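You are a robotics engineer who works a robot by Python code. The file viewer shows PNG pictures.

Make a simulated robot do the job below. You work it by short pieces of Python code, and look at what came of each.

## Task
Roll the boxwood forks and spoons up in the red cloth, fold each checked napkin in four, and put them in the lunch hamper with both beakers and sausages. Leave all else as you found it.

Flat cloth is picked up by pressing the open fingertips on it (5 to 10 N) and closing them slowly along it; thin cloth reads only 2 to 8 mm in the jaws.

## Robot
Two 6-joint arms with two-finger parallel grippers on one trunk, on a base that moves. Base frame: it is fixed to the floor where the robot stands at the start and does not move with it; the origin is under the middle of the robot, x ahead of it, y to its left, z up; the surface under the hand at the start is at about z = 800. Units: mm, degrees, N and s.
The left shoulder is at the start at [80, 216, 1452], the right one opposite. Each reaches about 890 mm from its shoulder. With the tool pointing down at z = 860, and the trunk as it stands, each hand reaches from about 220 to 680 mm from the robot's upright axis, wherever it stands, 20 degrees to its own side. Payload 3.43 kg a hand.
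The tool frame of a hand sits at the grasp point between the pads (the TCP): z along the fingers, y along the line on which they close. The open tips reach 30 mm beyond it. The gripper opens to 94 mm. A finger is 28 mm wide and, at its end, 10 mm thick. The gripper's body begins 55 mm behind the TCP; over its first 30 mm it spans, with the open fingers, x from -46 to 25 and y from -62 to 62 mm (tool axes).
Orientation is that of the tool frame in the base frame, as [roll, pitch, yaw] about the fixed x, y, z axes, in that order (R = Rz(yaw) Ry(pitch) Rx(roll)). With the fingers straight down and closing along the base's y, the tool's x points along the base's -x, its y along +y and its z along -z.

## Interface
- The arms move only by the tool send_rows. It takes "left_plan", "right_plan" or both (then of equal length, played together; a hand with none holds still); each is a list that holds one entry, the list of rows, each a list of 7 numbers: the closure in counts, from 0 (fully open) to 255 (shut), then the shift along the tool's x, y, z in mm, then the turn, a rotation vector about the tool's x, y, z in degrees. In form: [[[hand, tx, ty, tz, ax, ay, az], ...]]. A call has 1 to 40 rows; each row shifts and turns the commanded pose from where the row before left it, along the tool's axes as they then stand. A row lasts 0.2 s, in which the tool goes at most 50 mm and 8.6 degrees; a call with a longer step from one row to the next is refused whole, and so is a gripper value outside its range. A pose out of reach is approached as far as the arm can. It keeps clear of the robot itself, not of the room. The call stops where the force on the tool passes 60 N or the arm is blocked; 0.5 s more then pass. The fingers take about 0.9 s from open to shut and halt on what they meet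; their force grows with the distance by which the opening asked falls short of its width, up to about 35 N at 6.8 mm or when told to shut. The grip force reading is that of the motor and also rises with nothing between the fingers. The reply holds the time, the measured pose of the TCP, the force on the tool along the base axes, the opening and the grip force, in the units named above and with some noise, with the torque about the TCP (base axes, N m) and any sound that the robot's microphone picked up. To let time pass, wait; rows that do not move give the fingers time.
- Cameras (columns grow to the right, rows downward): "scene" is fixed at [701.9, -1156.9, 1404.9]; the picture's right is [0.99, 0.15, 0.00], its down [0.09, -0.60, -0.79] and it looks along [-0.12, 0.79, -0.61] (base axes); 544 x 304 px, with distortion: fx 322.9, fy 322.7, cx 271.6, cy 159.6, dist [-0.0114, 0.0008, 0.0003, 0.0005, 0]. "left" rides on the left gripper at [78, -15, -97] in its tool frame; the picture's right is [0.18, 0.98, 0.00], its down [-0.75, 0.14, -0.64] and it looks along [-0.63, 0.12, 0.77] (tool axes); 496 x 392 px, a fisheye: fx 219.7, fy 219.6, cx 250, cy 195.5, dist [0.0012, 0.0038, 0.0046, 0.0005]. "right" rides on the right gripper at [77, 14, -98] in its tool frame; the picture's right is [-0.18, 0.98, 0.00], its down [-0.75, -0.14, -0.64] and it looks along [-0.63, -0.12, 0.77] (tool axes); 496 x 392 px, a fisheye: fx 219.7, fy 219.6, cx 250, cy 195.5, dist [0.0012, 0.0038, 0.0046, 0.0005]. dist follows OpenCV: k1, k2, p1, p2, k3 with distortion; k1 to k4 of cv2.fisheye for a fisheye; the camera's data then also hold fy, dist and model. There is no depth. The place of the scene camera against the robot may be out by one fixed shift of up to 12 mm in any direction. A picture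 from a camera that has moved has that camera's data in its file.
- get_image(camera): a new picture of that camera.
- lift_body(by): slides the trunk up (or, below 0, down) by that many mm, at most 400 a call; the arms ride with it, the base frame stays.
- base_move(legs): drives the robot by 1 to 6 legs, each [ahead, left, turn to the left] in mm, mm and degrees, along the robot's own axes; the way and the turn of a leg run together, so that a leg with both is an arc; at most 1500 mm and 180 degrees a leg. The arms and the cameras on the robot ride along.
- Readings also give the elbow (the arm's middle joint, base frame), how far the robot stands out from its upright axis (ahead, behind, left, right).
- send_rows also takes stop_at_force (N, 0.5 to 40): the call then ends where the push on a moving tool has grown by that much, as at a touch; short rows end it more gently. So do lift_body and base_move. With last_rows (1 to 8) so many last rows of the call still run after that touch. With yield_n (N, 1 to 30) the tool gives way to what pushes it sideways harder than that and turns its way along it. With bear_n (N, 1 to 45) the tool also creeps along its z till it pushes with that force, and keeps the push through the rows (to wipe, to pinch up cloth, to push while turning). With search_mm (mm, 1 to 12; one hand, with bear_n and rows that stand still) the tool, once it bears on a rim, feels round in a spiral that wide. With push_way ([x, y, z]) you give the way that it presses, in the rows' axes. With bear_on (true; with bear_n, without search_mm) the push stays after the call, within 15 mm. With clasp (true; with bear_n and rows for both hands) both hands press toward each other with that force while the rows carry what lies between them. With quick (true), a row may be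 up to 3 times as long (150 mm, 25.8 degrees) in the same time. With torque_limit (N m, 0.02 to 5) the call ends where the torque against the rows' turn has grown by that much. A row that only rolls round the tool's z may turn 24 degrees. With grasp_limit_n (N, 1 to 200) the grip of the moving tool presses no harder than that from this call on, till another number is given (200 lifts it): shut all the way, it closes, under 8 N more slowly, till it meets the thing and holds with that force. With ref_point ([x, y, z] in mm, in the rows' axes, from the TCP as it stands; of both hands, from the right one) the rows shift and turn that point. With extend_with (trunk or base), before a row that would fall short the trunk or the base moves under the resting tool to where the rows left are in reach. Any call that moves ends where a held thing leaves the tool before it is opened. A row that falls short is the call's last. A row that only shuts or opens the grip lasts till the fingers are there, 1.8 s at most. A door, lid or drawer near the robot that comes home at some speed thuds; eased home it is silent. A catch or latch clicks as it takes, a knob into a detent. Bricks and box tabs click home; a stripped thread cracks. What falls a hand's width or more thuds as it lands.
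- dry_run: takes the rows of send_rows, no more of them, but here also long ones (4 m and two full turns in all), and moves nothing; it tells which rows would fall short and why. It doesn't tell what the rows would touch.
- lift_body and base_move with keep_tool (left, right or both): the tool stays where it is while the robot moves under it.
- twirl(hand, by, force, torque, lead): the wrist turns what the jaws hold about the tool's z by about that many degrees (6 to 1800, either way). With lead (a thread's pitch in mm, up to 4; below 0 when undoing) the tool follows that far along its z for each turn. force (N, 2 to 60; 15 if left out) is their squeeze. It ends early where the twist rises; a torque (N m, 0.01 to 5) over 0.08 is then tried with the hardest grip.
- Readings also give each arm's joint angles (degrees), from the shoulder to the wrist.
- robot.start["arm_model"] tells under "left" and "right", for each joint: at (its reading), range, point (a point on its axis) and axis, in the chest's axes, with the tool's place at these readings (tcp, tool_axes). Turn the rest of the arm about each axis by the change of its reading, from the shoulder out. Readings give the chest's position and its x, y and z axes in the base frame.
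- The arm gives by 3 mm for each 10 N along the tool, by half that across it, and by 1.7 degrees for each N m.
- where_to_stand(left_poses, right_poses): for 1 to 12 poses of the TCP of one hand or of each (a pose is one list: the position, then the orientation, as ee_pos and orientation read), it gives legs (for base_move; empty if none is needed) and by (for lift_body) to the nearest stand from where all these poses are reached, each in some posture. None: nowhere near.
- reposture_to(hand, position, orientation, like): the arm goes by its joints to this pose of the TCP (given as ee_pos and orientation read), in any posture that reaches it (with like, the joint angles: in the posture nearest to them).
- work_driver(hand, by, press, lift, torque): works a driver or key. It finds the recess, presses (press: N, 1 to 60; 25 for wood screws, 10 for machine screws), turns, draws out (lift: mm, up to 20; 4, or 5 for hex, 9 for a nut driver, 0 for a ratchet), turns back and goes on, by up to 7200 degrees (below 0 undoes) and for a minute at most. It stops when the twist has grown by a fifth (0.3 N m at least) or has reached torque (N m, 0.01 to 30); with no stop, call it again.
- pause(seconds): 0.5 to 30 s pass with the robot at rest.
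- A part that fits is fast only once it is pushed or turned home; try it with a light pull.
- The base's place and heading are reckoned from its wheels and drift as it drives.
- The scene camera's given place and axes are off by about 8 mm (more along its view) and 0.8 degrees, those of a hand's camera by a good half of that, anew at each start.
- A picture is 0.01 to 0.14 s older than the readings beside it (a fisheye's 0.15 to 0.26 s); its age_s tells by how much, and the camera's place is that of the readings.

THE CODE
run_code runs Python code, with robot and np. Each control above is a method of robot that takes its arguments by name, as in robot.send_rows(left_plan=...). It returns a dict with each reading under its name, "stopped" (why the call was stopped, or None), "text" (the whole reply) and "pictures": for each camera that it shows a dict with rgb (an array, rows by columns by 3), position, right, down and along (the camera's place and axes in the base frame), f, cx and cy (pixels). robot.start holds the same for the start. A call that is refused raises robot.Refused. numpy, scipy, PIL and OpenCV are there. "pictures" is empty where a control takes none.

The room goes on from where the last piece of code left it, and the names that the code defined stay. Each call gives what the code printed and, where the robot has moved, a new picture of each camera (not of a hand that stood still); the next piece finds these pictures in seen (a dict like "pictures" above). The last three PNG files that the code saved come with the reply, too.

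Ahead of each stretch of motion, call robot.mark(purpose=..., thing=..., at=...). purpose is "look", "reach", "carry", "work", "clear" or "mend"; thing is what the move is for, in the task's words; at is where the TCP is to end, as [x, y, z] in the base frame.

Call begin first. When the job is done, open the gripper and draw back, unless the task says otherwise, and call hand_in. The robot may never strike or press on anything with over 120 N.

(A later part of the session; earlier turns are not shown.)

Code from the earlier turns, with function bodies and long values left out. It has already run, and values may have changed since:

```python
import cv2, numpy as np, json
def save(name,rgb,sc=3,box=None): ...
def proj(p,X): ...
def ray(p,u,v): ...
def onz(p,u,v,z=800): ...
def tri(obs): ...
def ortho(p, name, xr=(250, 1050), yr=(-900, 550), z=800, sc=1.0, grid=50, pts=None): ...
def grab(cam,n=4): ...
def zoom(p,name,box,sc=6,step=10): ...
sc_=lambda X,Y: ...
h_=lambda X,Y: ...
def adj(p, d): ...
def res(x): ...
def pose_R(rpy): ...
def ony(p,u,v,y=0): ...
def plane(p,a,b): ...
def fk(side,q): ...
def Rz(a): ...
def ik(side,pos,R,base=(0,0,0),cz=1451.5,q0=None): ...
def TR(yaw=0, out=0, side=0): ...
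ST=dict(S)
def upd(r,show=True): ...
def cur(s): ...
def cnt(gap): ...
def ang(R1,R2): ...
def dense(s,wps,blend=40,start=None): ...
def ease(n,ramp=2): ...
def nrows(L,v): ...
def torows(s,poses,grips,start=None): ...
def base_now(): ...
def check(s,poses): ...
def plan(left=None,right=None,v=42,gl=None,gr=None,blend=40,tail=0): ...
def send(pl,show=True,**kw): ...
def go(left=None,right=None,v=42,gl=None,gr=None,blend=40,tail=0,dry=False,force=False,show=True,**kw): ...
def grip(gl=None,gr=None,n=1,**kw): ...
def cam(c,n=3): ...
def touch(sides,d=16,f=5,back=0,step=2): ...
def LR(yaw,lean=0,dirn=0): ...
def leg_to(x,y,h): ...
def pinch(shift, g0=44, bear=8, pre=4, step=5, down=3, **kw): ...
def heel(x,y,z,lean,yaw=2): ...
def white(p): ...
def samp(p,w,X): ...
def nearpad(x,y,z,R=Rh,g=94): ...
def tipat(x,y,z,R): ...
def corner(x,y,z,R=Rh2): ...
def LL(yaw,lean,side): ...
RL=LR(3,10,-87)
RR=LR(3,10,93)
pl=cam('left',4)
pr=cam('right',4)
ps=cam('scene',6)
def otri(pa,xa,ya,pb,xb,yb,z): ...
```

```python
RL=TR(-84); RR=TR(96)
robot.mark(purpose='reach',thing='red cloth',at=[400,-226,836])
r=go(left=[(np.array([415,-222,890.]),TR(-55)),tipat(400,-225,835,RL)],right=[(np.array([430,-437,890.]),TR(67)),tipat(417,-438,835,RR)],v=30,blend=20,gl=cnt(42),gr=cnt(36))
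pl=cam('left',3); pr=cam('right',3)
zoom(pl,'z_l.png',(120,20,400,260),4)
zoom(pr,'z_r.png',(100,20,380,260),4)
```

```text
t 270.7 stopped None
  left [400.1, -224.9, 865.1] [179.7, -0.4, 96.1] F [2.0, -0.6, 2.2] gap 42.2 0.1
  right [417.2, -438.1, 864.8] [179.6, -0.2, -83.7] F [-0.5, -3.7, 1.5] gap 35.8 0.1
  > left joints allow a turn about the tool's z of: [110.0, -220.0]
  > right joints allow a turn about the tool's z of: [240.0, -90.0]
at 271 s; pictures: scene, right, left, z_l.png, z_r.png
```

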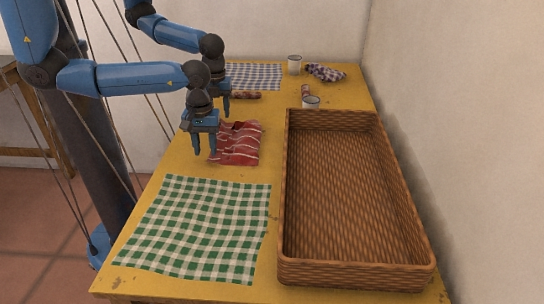

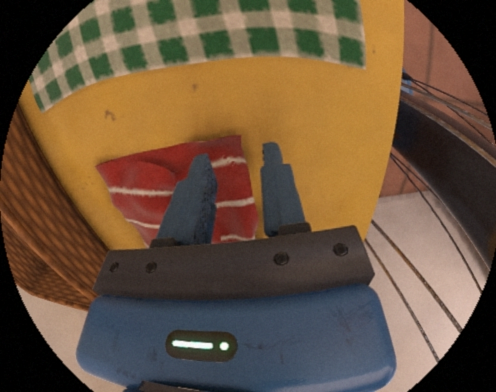

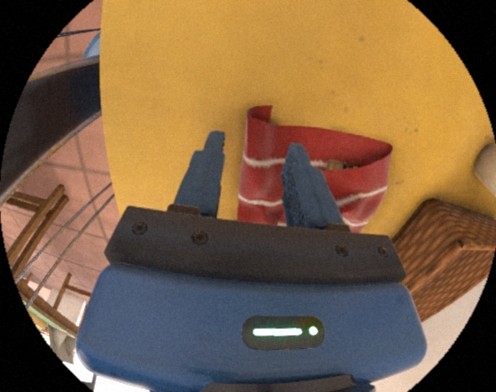

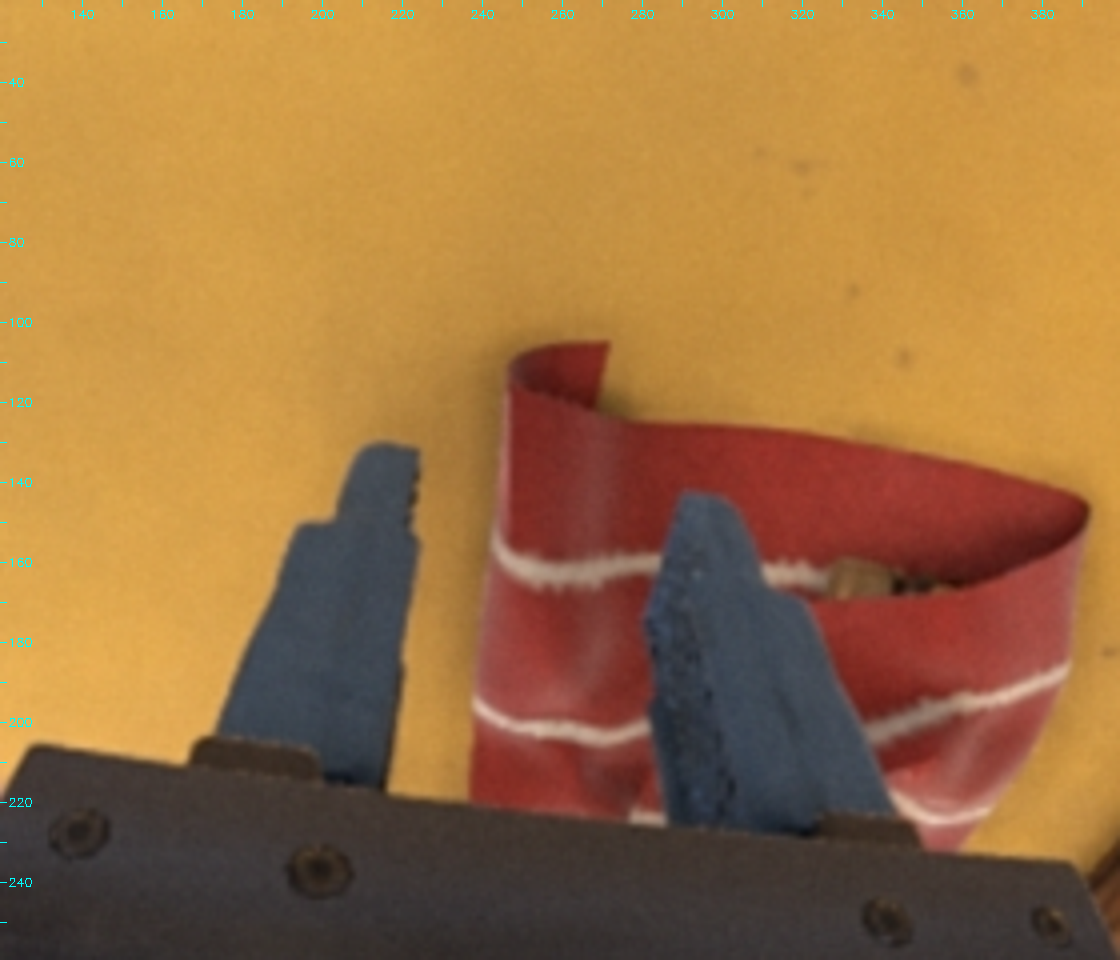

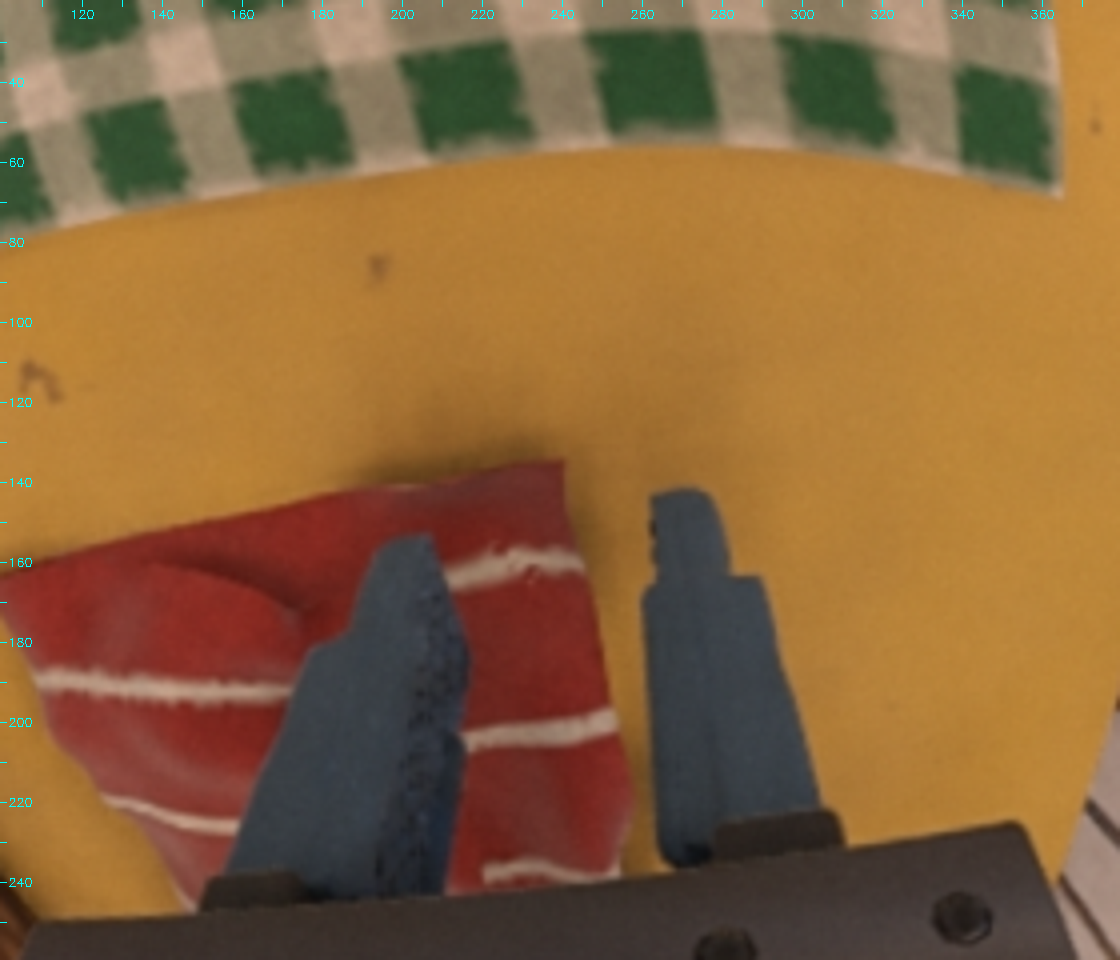

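```python
robot.mark(purpose='reach',thing='red cloth',at=[398,-227,835])
r=go(left=[tipat(397,-227,805,RL)],right=[tipat(419,-436,804,RR)],v=14,tail=1,gl=cnt(38),gr=cnt(34))
r=grip(gl=255,gr=255)
if ST['left_finger_gap']>0.6 and ST['right_finger_gap']>0.6:
    robot.mark(purpose='work',thing='red cloth',at=[405,-230,905])
    r=go(left=[tipat(400,-229,835,RL),tipat(405,-230,875,RL)],right=[tipat(418,-434,835,RR),tipat(418,-433,875,RR)],v=12)
pl=cam('left',3); pr=cam('right',3); ps=cam('scene',6)
zoom(ps,'z_s.png',(170,90,280,175),9)
zoom(pl,'z_l.png',(160,60,420,260),4)
zoom(pr,'z_r.png',(80,60,340,260),4)
```

```text
t 272.2 stopped None
  left [396.4, -227.4, 834.3] [-179.7, 0.1, 96.2] F [1.6, 0.2, 2.2] gap 38.1 0.0
  right [419.0, -435.7, 834.6] [-179.9, 0.3, -83.7] F [0.0, -1.5, 1.8] gap 32.6 0.0
  > left joints allow a turn about the tool's z of: [110.0, -220.0]
  > right joints allow a turn about the tool's z of: [240.0, -90.0]
t 273.1 stopped None
  left [396.6, -227.4, 834.7] [-179.7, 0.1, 96.2] F [2.0, -0.4, 1.5] gap 1.9 35.3
  right [419.9, -435.4, 835.8] [-179.8, 0.3, -84.2] F [2.1, -1.8, 4.2] gap 1.6 35.4
  > left joints allow a turn about the tool's z of: [110.0, -220.0]
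  > right joints allow a turn about the tool's z of: [240.0, -90.0]
t 275.4 stopped None
  left [404.9, -229.8, 905.3] [179.8, 0.1, 95.7] F [1.5, -0.8, 0.0] gap 1.9 34.7
  right [417.4, -432.9, 903.8] [-179.8, -0.2, -83.7] F [-0.9, -0.6, -1.2] gap 1.6 34.6
  > left joints allow a turn about the tool's z of: [110.0, -220.0]
  > right joints allow a turn about the tool's z of: [240.0, -90.0]
at 275 s; pictures: scene, right, left, z_s.png, z_l.png, z_r.png
```

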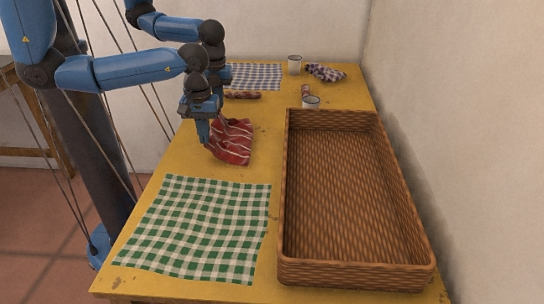

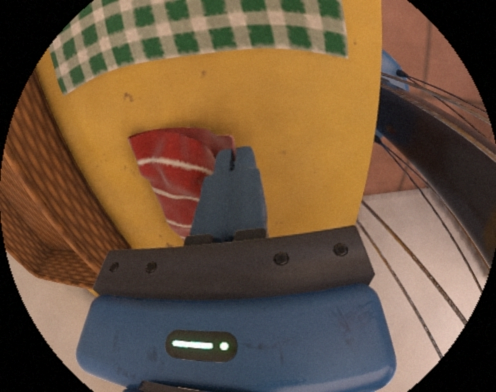

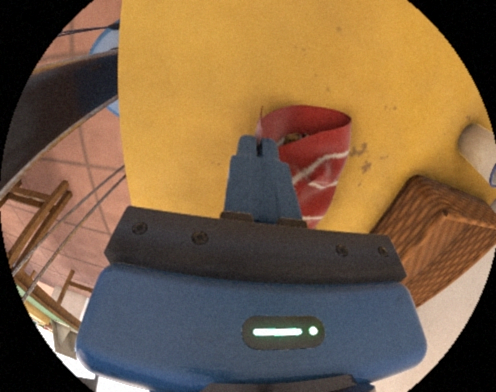

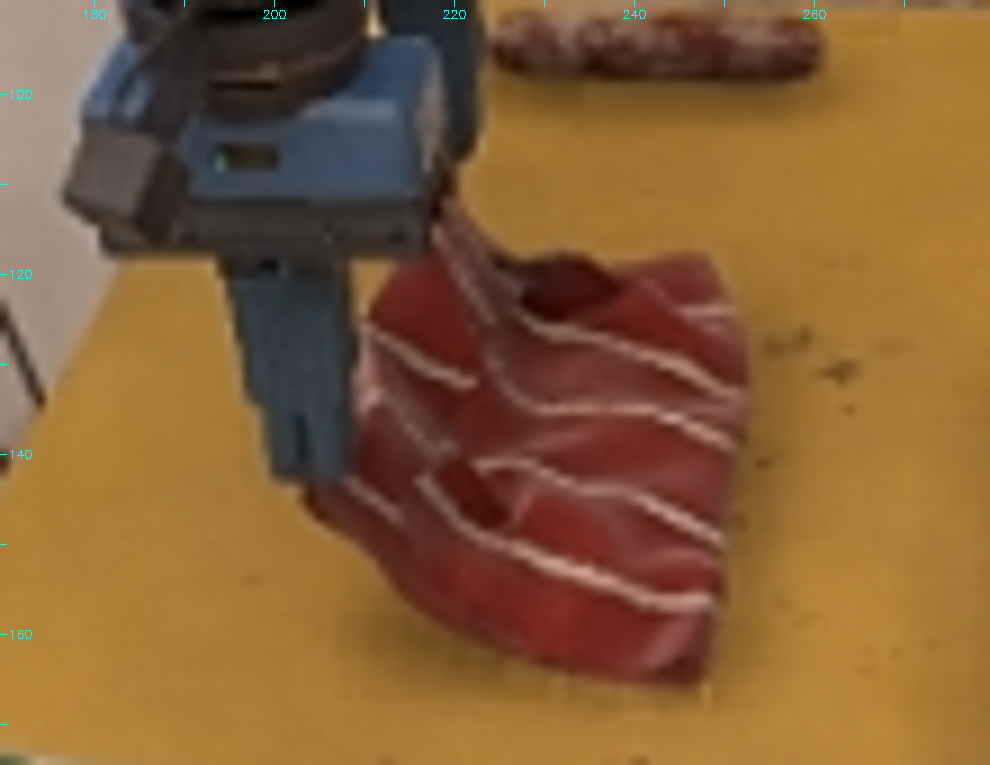

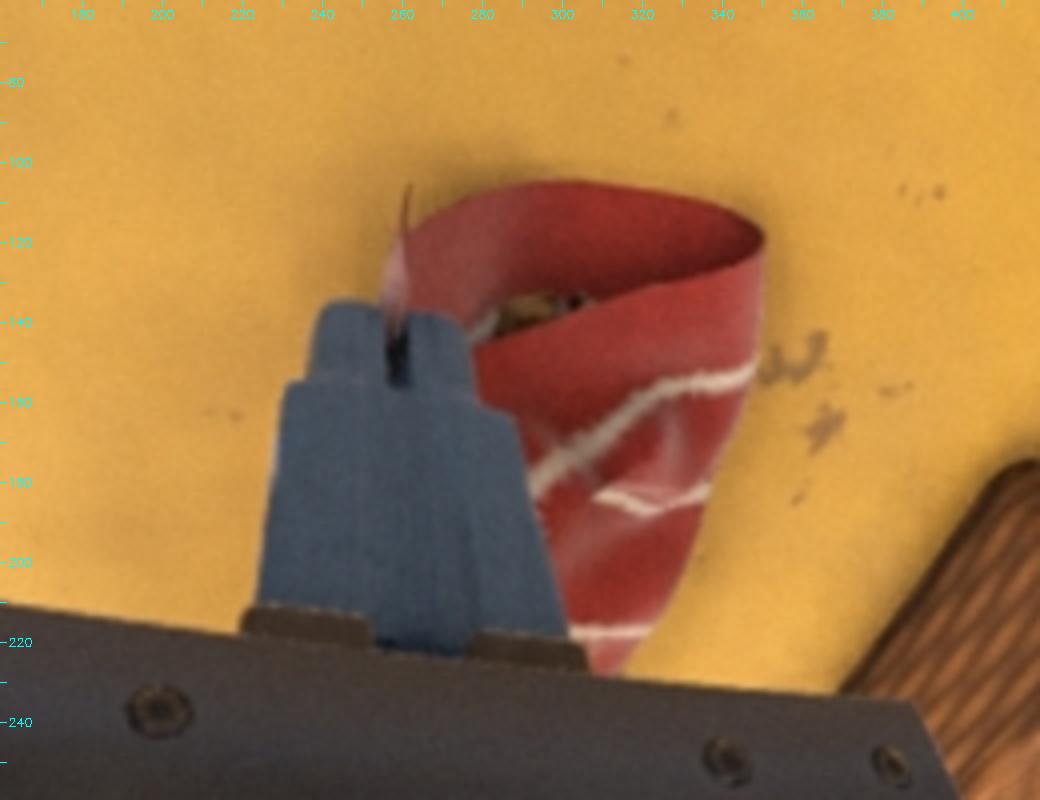

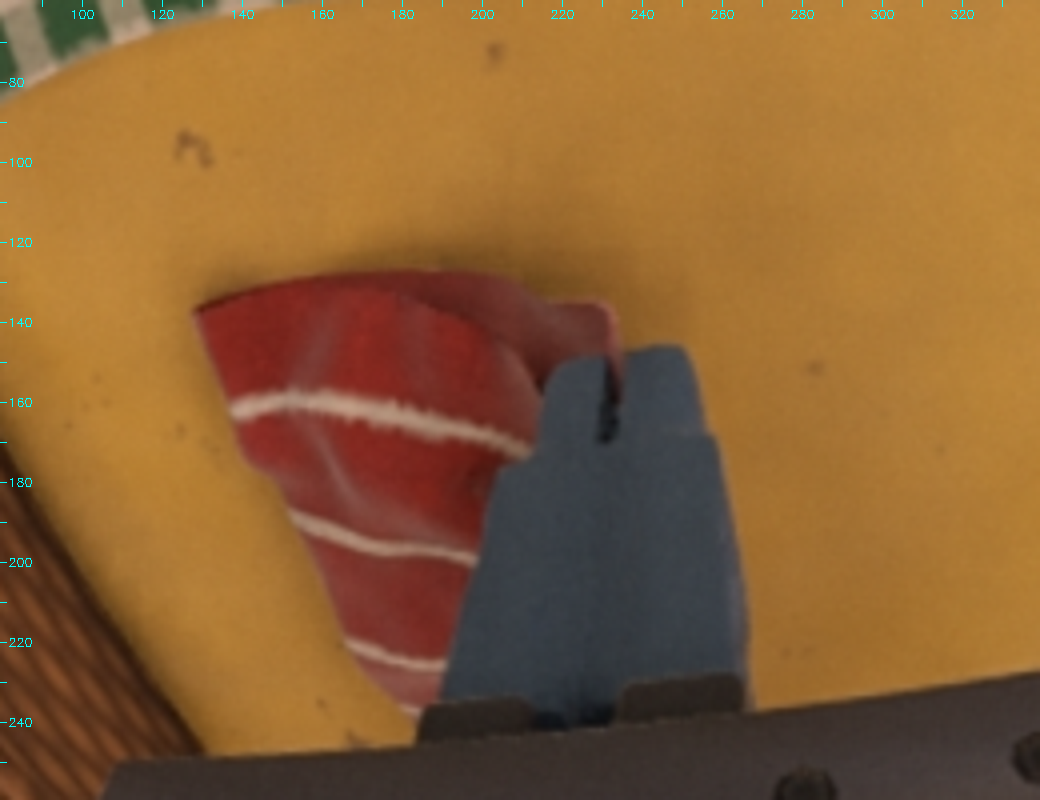

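```python
robot.mark(purpose='work',thing='red cloth',at=[410,-230,950])
r=go(left=[tipat(411,-230,920,RL)],right=[tipat(420,-433,918,RR)],v=10)
pl=cam('left',3); pr=cam('right',3); ps=cam('scene',8)
zoom(ps,'z_s.png',(170,90,280,175),9)
zoom(pl,'z_l.png',(200,80,380,240),6)
zoom(pr,'z_r.png',(120,80,300,240),6)
```

```text
t 277.2 stopped None
  left [411.1, -230.2, 950.1] [-179.7, 0.1, 96.2] F [1.2, -0.4, -1.0] gap 1.9 35.3
  right [420.0, -433.3, 947.8] [179.8, 0.2, -84.1] F [-1.1, -0.8, -2.0] gap 1.6 35.3
  > left joints allow a turn about the tool's z of: [110.0, -220.0]
  > right joints allow a turn about the tool's z of: [240.0, -90.0]
at 278 s; pictures: scene, right, left, z_s.png, z_l.png, z_r.png
```

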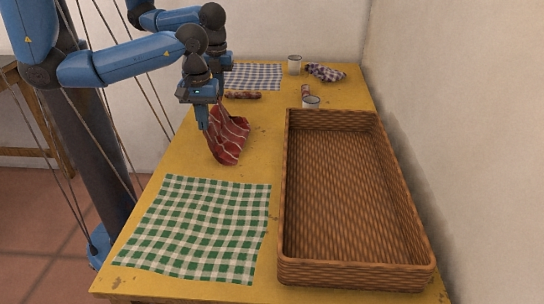

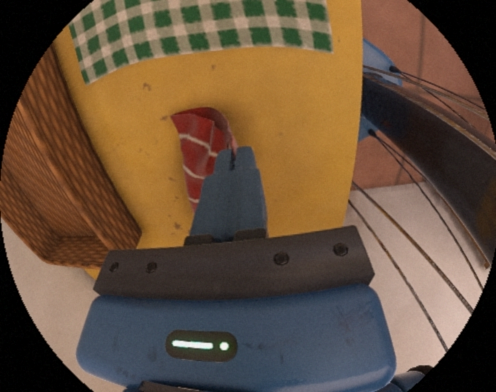

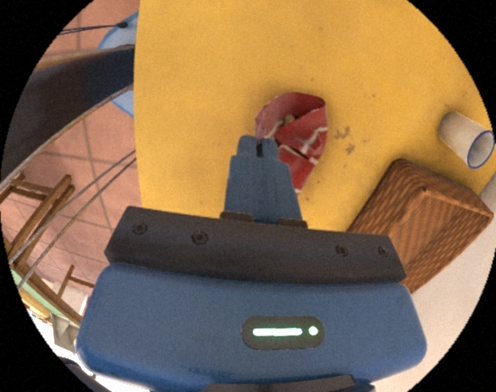

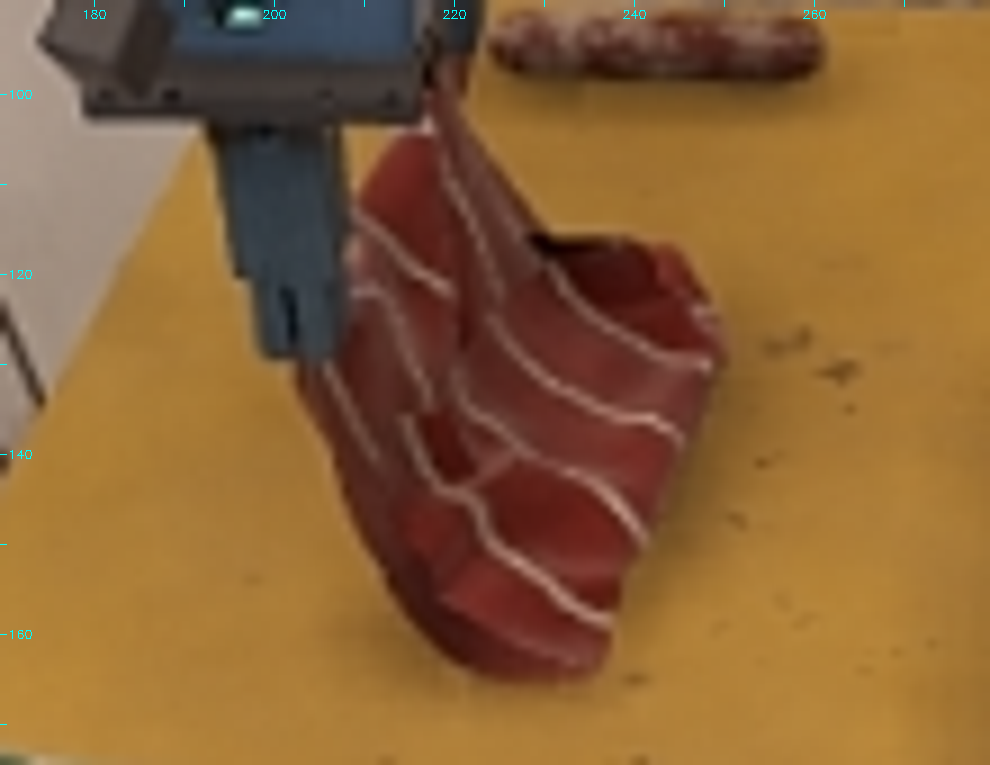

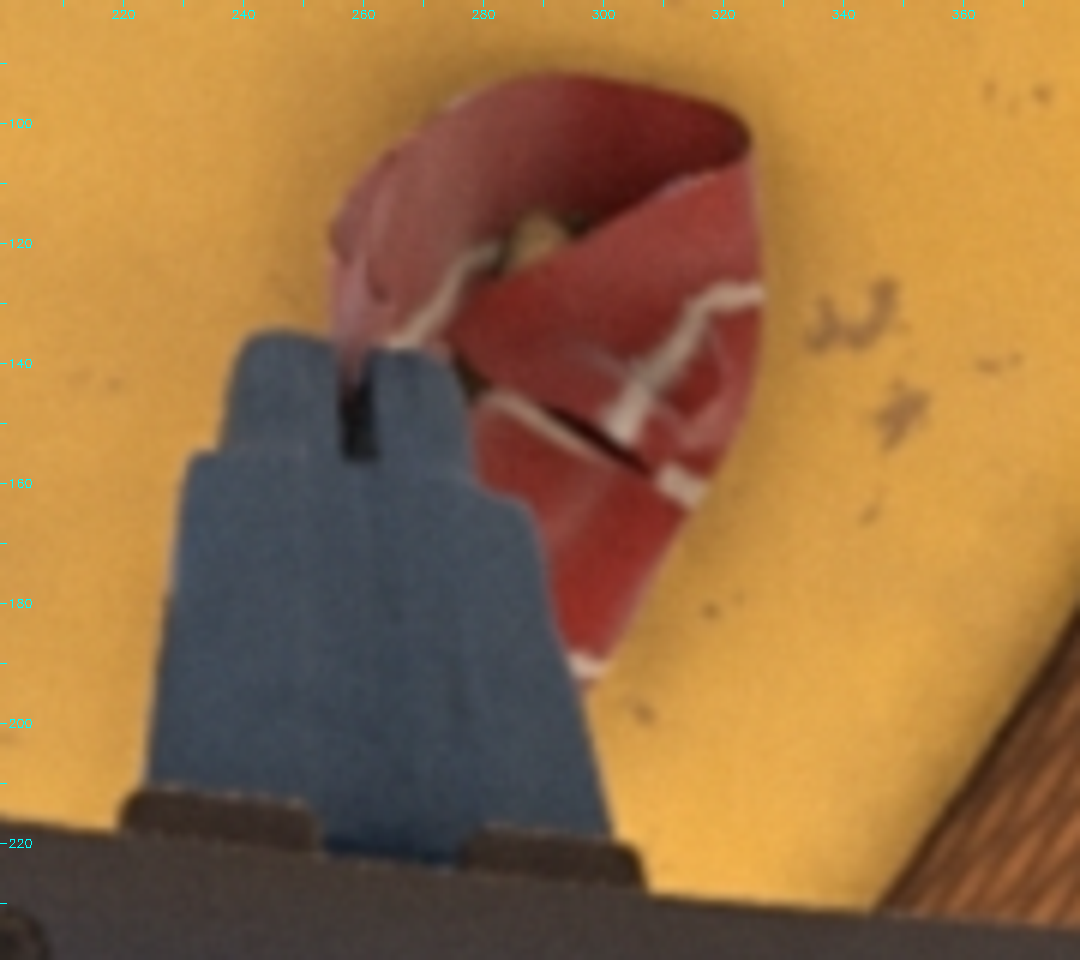

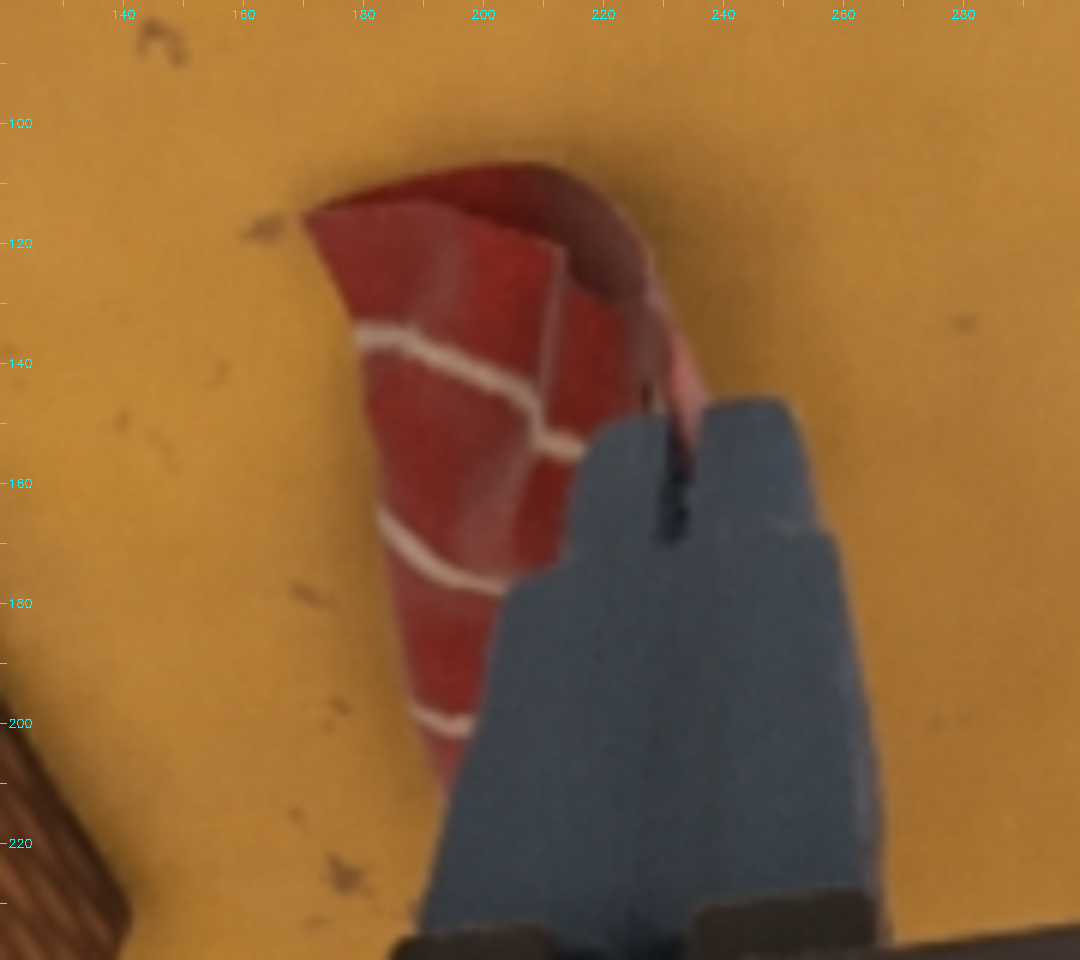

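```python
def ony(p,u,v,y):
    d=ray(p,u,v); 
    if isinstance(d,tuple): o,d=d
    else: o=np.array(p['position'])
    return np.round(o+d*(y-o[1])/d[1],1)
for nm,y,pts in [('s2',-272,[(230.5,119),(235,124),(243,129),(248.5,130)]),('s3',-318,[(223,122),(226,128),(232,133),(240,136),(245.5,138.5)]),('s4',-362,[(220,130),(222,135),(228,139),(236,143),(241.5,149.5)]),('s5',-400,[(214.5,136),(217,142),(222,145),(230,153),(237.5,159)]),('Redge',-440,[(204,132),(209,148),(214,158),(222,164),(230,165.5),(236,164)])]:
    print(nm,[list(ony(ps,u,v,y)[[0,2]]) for u,v in pts])
print(onz(pl,324,103,808),onz(pl,290,92,801),onz(pl,289,119,810),onz(pr,170,116,808),onz(pr,205,107,801))
print(tri([(pr,170,116),(ps,236,164)]))
```

```text
s2 [[np.float64(452.8), np.float64(850.1)], [np.float64(466.6), np.float64(832.3)], [np.float64(492.5), np.float64(815.2)], [np.float64(511.0), np.float64(813.0)]]
s3 [[np.float64(441.3), np.float64(865.1)], [np.float64(449.0), np.float64(843.8)], [np.float64(467.2), np.float64(826.6)], [np.float64(492.7), np.float64(817.6)], [np.float64(510.2), np.float64(809.6)]]
s4 [[np.float64(443.5), np.float64(863.4)], [np.float64(448.0), np.float64(845.8)], [np.float64(465.7), np.float64(832.8)], [np.float64(490.0), np.float64(820.2)], [np.float64(506.0), np.float64(797.1)]]
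s5 [[np.float64(437.6), np.float64(866.0)], [np.float64(442.9), np.float64(845.2)], [np.float64(457.3), np.float64(835.8)], [np.float64(479.5), np.float64(808.5)], [np.float64(501.3), np.float64(788.1)]]
Redge [[np.float64(423.4), np.float64(904.0)], [np.float64(431.2), np.float64(850.5)], [np.float64(442.1), np.float64(815.7)], [np.float64(464.2), np.float64(795.8)], [np.float64(488.2), np.float64(792.8)], [np.float64(506.8), np.float64(800.6)]]
[ 484.53696611 -197.61763007  808.        ] [ 444.37926447 -200.7574604   801.        ] [ 452.64742046 -229.86497851  810.        ] [ 506.92265873 -440.73545452  808.        ] [ 464.77394476 -443.42138628  801.        ]
(array([ 508.07547991, -439.99544042,  801.98565178]), [array([ 0.8, -1. ]), array([ 0.4, -0.3])])
at 278 s; pictures: none, as the robot has not moved
```

```python
robot.mark(purpose='work',thing='red cloth',at=[404,-230,977])
r=go(left=[tipat(402,-230,947,RL)],right=[tipat(412,-433,945,RR)],v=8)
pl=cam('left',3); pr=cam('right',3); ps=cam('scene',8)
zoom(ps,'z_s.png',(170,90,280,175),9)
zoom(pl,'z_l.png',(200,80,380,240),6)
zoom(pr,'z_r.png',(120,80,300,240),6)
```

```text
t 279.1 stopped None
  left [402.7, -229.8, 976.7] [179.8, 0.0, 95.7] F [2.3, -1.4, -0.8] gap 1.9 35.5
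  right [411.7, -432.6, 974.7] [179.9, 0.1, -84.1] F [-0.5, -2.6, -0.6] gap 1.6 35.4
  > left joints allow a turn about the tool's z of: [110.0, -220.0]
  > right joints allow a turn about the tool's z of: [240.0, -90.0]
at 279 s; pictures: scene, right, left, z_s.png, z_l.png, z_r.png
```

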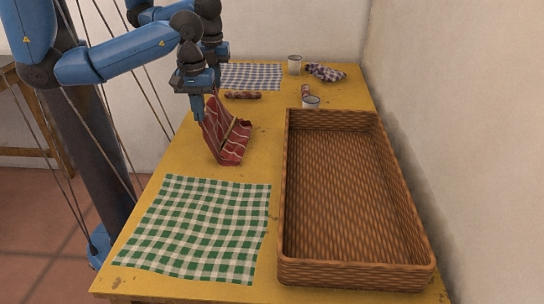

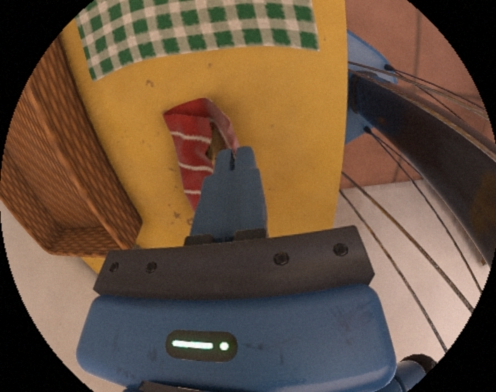

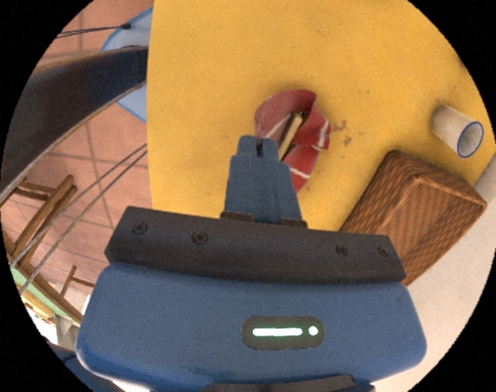

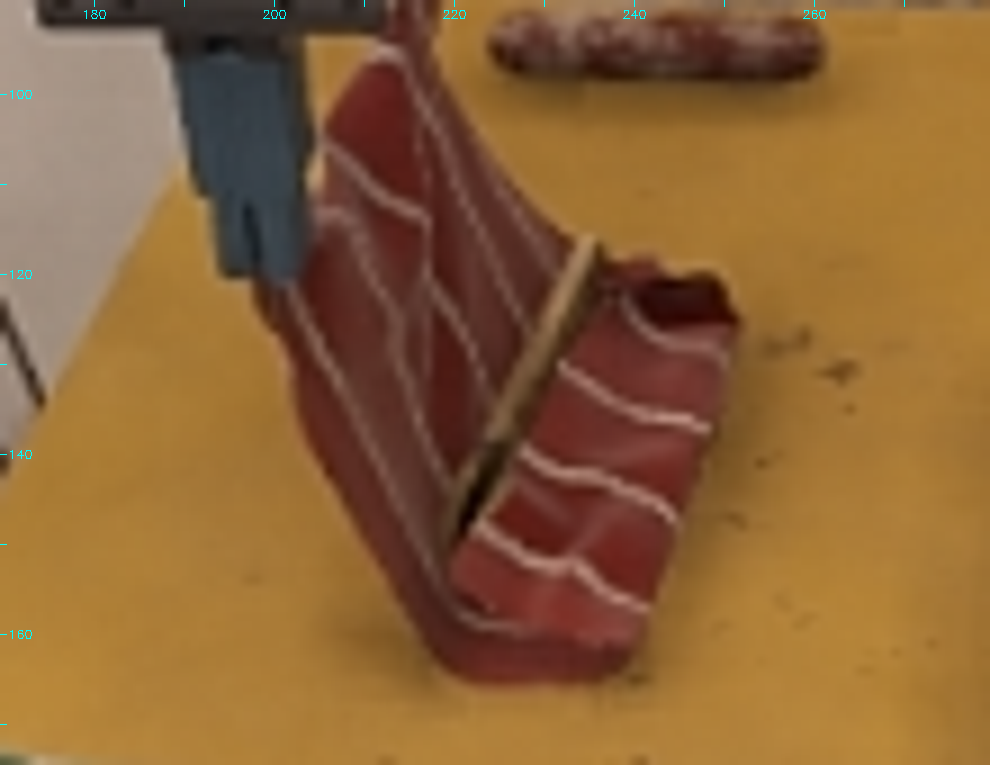

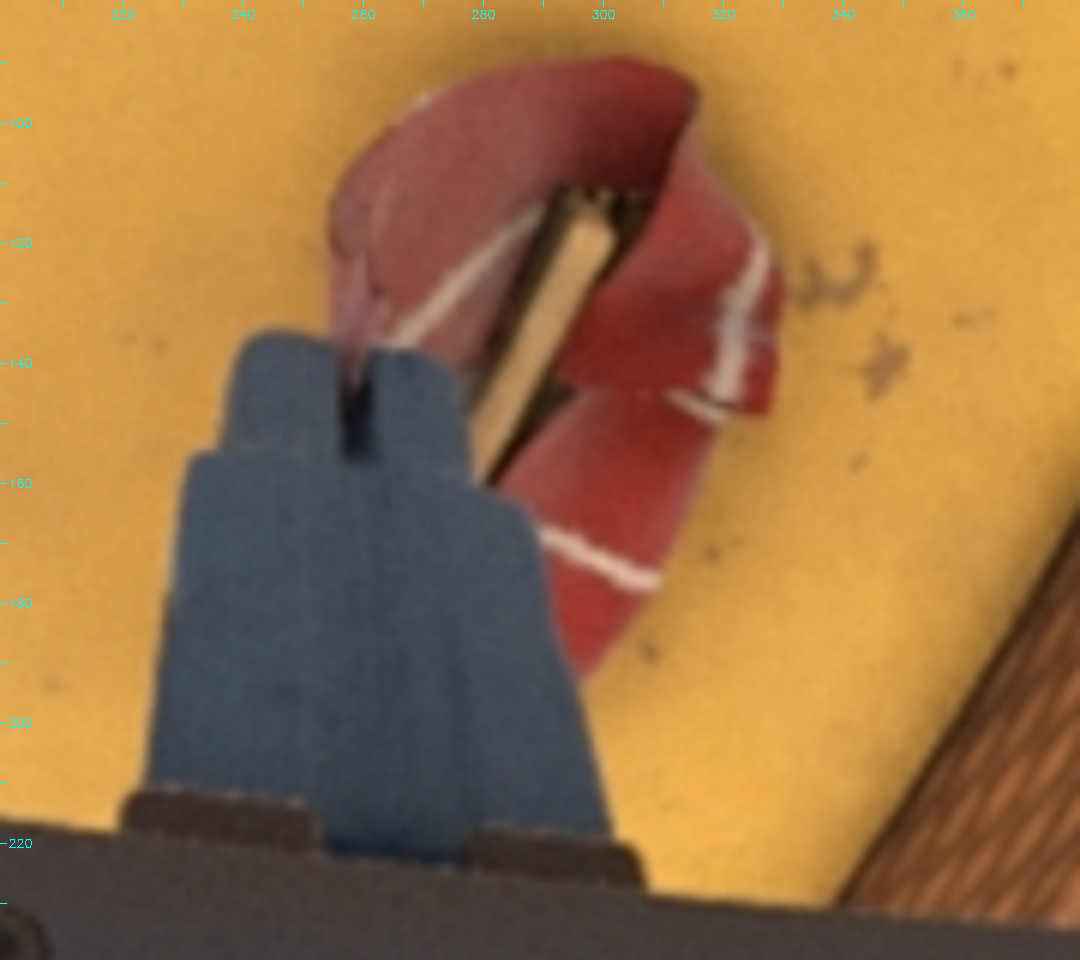

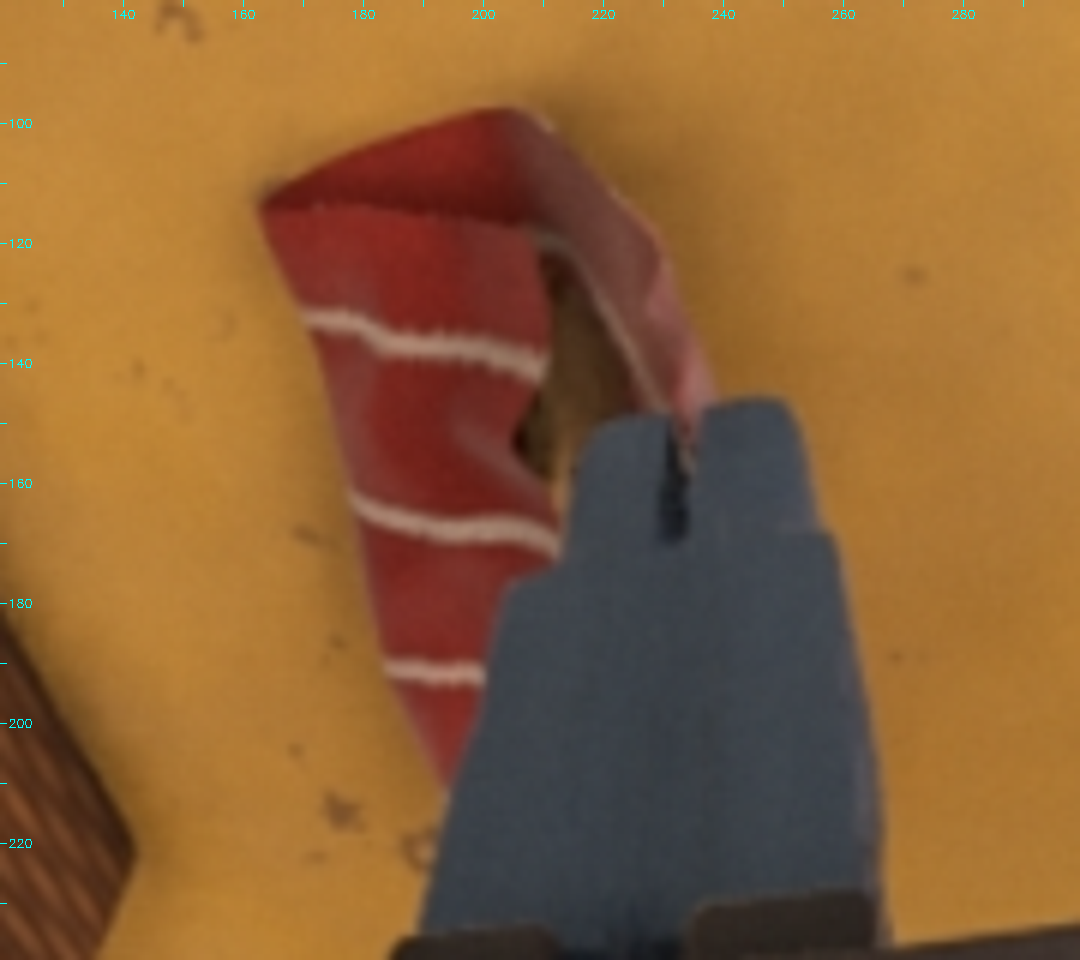

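```python
robot.mark(purpose='work',thing='red cloth',at=[283,-233,937])
r=go(left=[tipat(372,-230,930,RL),tipat(343,-230,906,RL)],right=[tipat(381,-433,928,RR),tipat(352,-433,904,RR)],v=14,blend=15)
upd(robot.base_move(legs=[[-62,0,0]]))
print(ST['robot x, y, heading'],cur('left')[0],cur('right')[0])
pl=cam('left',3); pr=cam('right',3); ps=cam('scene',8)
zoom(ps,'z_s.png',(140,90,260,175),9)
zoom(pl,'z_l.png',(220,60,420,240),5)
zoom(pr,'z_r.png',(80,60,280,240),5)
```

```text
t 281.2 stopped None
  left [342.0, -230.1, 935.9] [179.8, 0.0, 96.3] F [2.4, -0.4, 1.6] gap 1.9 35.0
  right [351.9, -434.0, 933.5] [-179.7, 0.1, -84.1] F [0.5, -2.4, 0.2] gap 1.6 35.4
  > left joints allow a turn about the tool's z of: [120.0, -220.0]
  > right joints allow a turn about the tool's z of: [230.0, -100.0]
t 282.9 stopped None
  left [275.2, -234.3, 937.3] [179.5, 0.0, 96.2] F [0.9, -1.3, 0.4] gap 1.9 35.3
  right [284.9, -438.0, 935.0] [-179.4, 0.1, -84.2] F [1.4, -1.1, -0.1] gap 1.6 35.2
[26.3, -319.8, 3.3] [ 275.2 -234.3  937.3] [ 284.9 -438.   935. ]
at 284 s; pictures: scene, right, left, z_s.png, z_l.png, z_r.png
```

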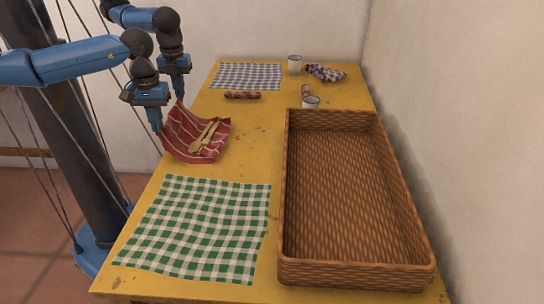

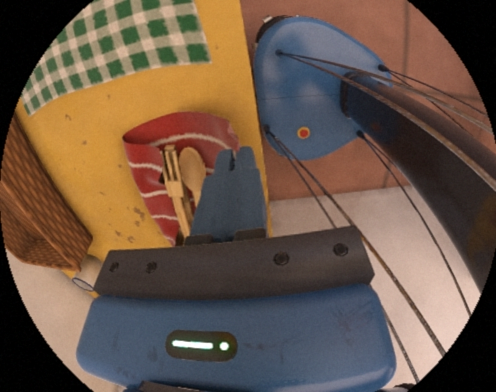

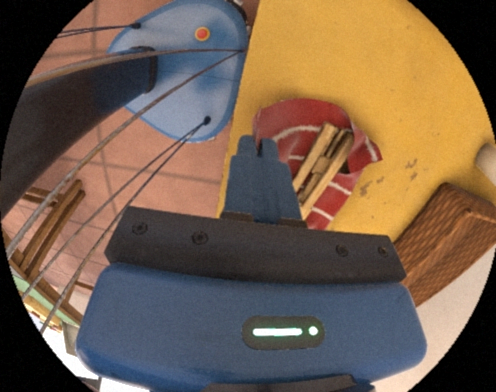

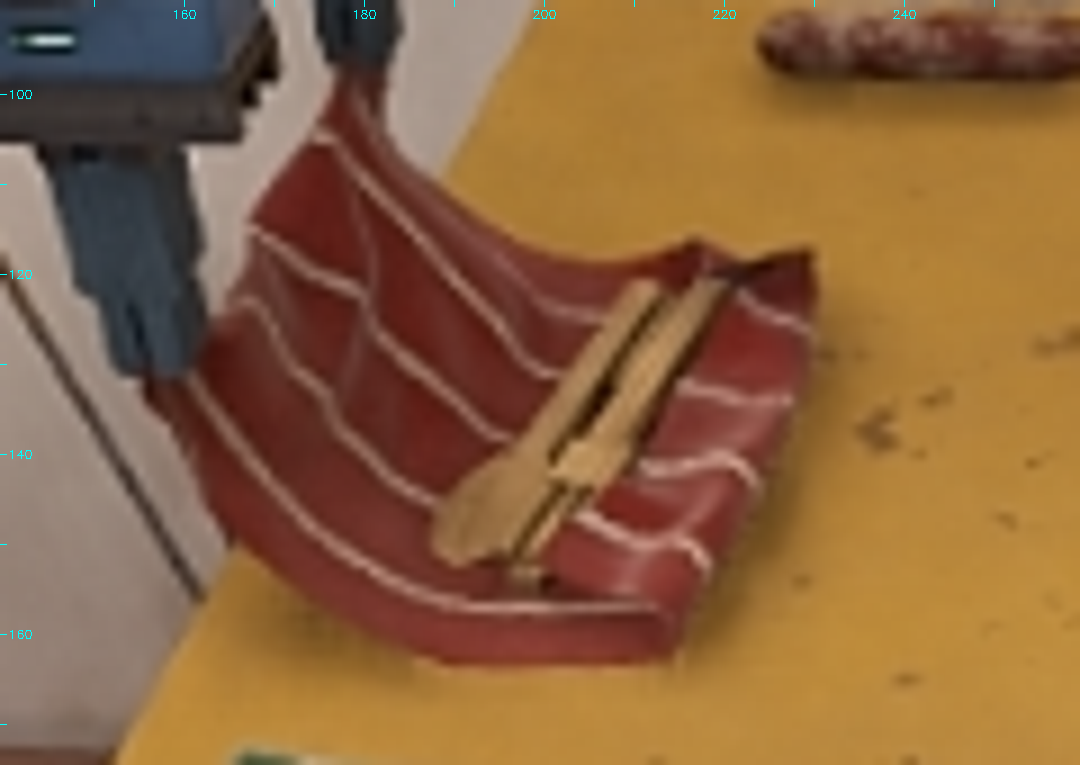

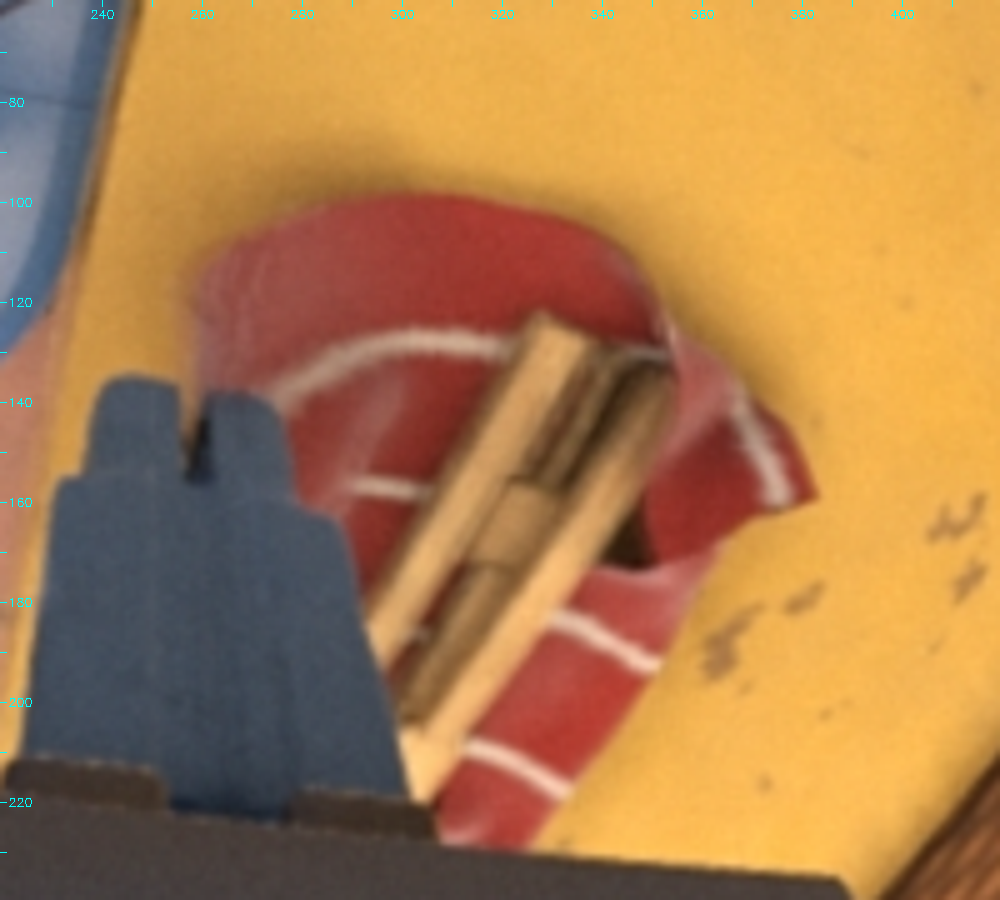

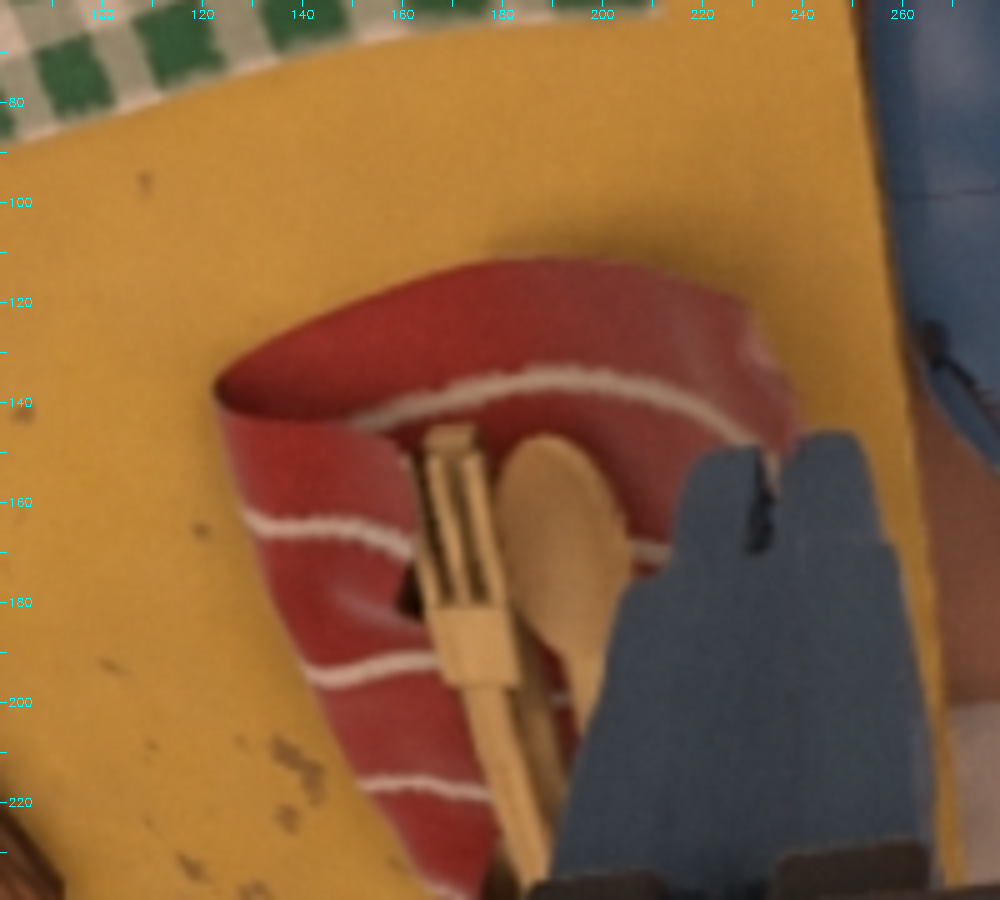

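```python
robot.mark(purpose='mend',thing='red cloth',at=[255,-234,866])
RL2=LR(-84,18,3); RR2=LR(96,18,3)
r=go(left=[tipat(262,-234,870,LR(-84,10,3)),tipat(256,-234,836,RL2)],right=[tipat(272,-438,868,LR(96,10,3)),tipat(266,-438,836,RR2)],v=16,blend=15,dry=True)
r=go(left=[tipat(266,-234,870,RL),tipat(258,-234,838,RL)],right=[tipat(276,-438,868,RR),tipat(268,-438,838,RR)],v=16,blend=15)
r=grip(gl=cnt(34),gr=cnt(34))
robot.mark(purpose='reach',thing='red cloth',at=[445,-215,905])
r=go(left=[tipat(262,-228,880,RL),tipat(445,-205,880,RL)],right=[tipat(272,-440,880,RR),tipat(452,-420,880,TR(50))],v=40,blend=30)
pl=cam('left',4); pr=cam('right',4); ps=cam('scene',8)
zoom(ps,'z_s.png',(140,100,250,185),9)
zoom(pl,'z_l.png',(120,60,360,260),5)
zoom(pr,'z_r.png',(160,20,400,240),5)
```

```text
ik left worst 0 [-60.2 -29.1   0.  110.4 -16.2 -72.8 -23.4] elbow z 1128.0 rows 8
ik right worst 0 [-46.4 -36.5   0.  113.8 -14.3 -65.5 -41.7] elbow z 1140.0 rows 8
every row is in reach
t 285.3 stopped None
  left [261.6, -234.0, 866.7] [-179.7, 0.0, 96.2] F [2.0, -0.3, 2.4] gap 1.9 35.5
  right [271.6, -438.1, 867.0] [179.8, 0.1, -84.2] F [-0.2, -0.5, 0.9] gap 1.6 35.1
  > left joints allow a turn about the tool's z of: [120.0, -210.0]
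  > right joints allow a turn about the tool's z of: [230.0, -100.0]
t 286.4 stopped None
  left [261.7, -234.1, 866.7] [-179.7, 0.0, 96.2] F [1.9, -0.4, 2.2] gap 33.9 0.1
  right [271.5, -438.1, 866.9] [179.8, 0.0, -84.2] F [-0.2, -0.6, 0.9] gap 33.6 0.1
  > left joints allow a turn about the tool's z of: [120.0, -210.0]
  > right joints allow a turn about the tool's z of: [230.0, -100.0]
t 289.0 stopped None
  left [444.9, -205.3, 910.4] [179.8, 0.0, 95.7] F [-0.4, -0.4, 1.0] gap 33.9 0.1
  right [452.4, -419.3, 910.0] [179.8, 0.0, -129.8] F [-1.1, -3.1, 1.1] gap 33.6 0.0
  > left joints allow a turn about the tool's z of: [100.0, -240.0]
  > right joints allow a turn about the tool's z of: [200.0, -140.0]
at 289 s; pictures: scene, right, left, z_s.png, z_l.png, z_r.png
```

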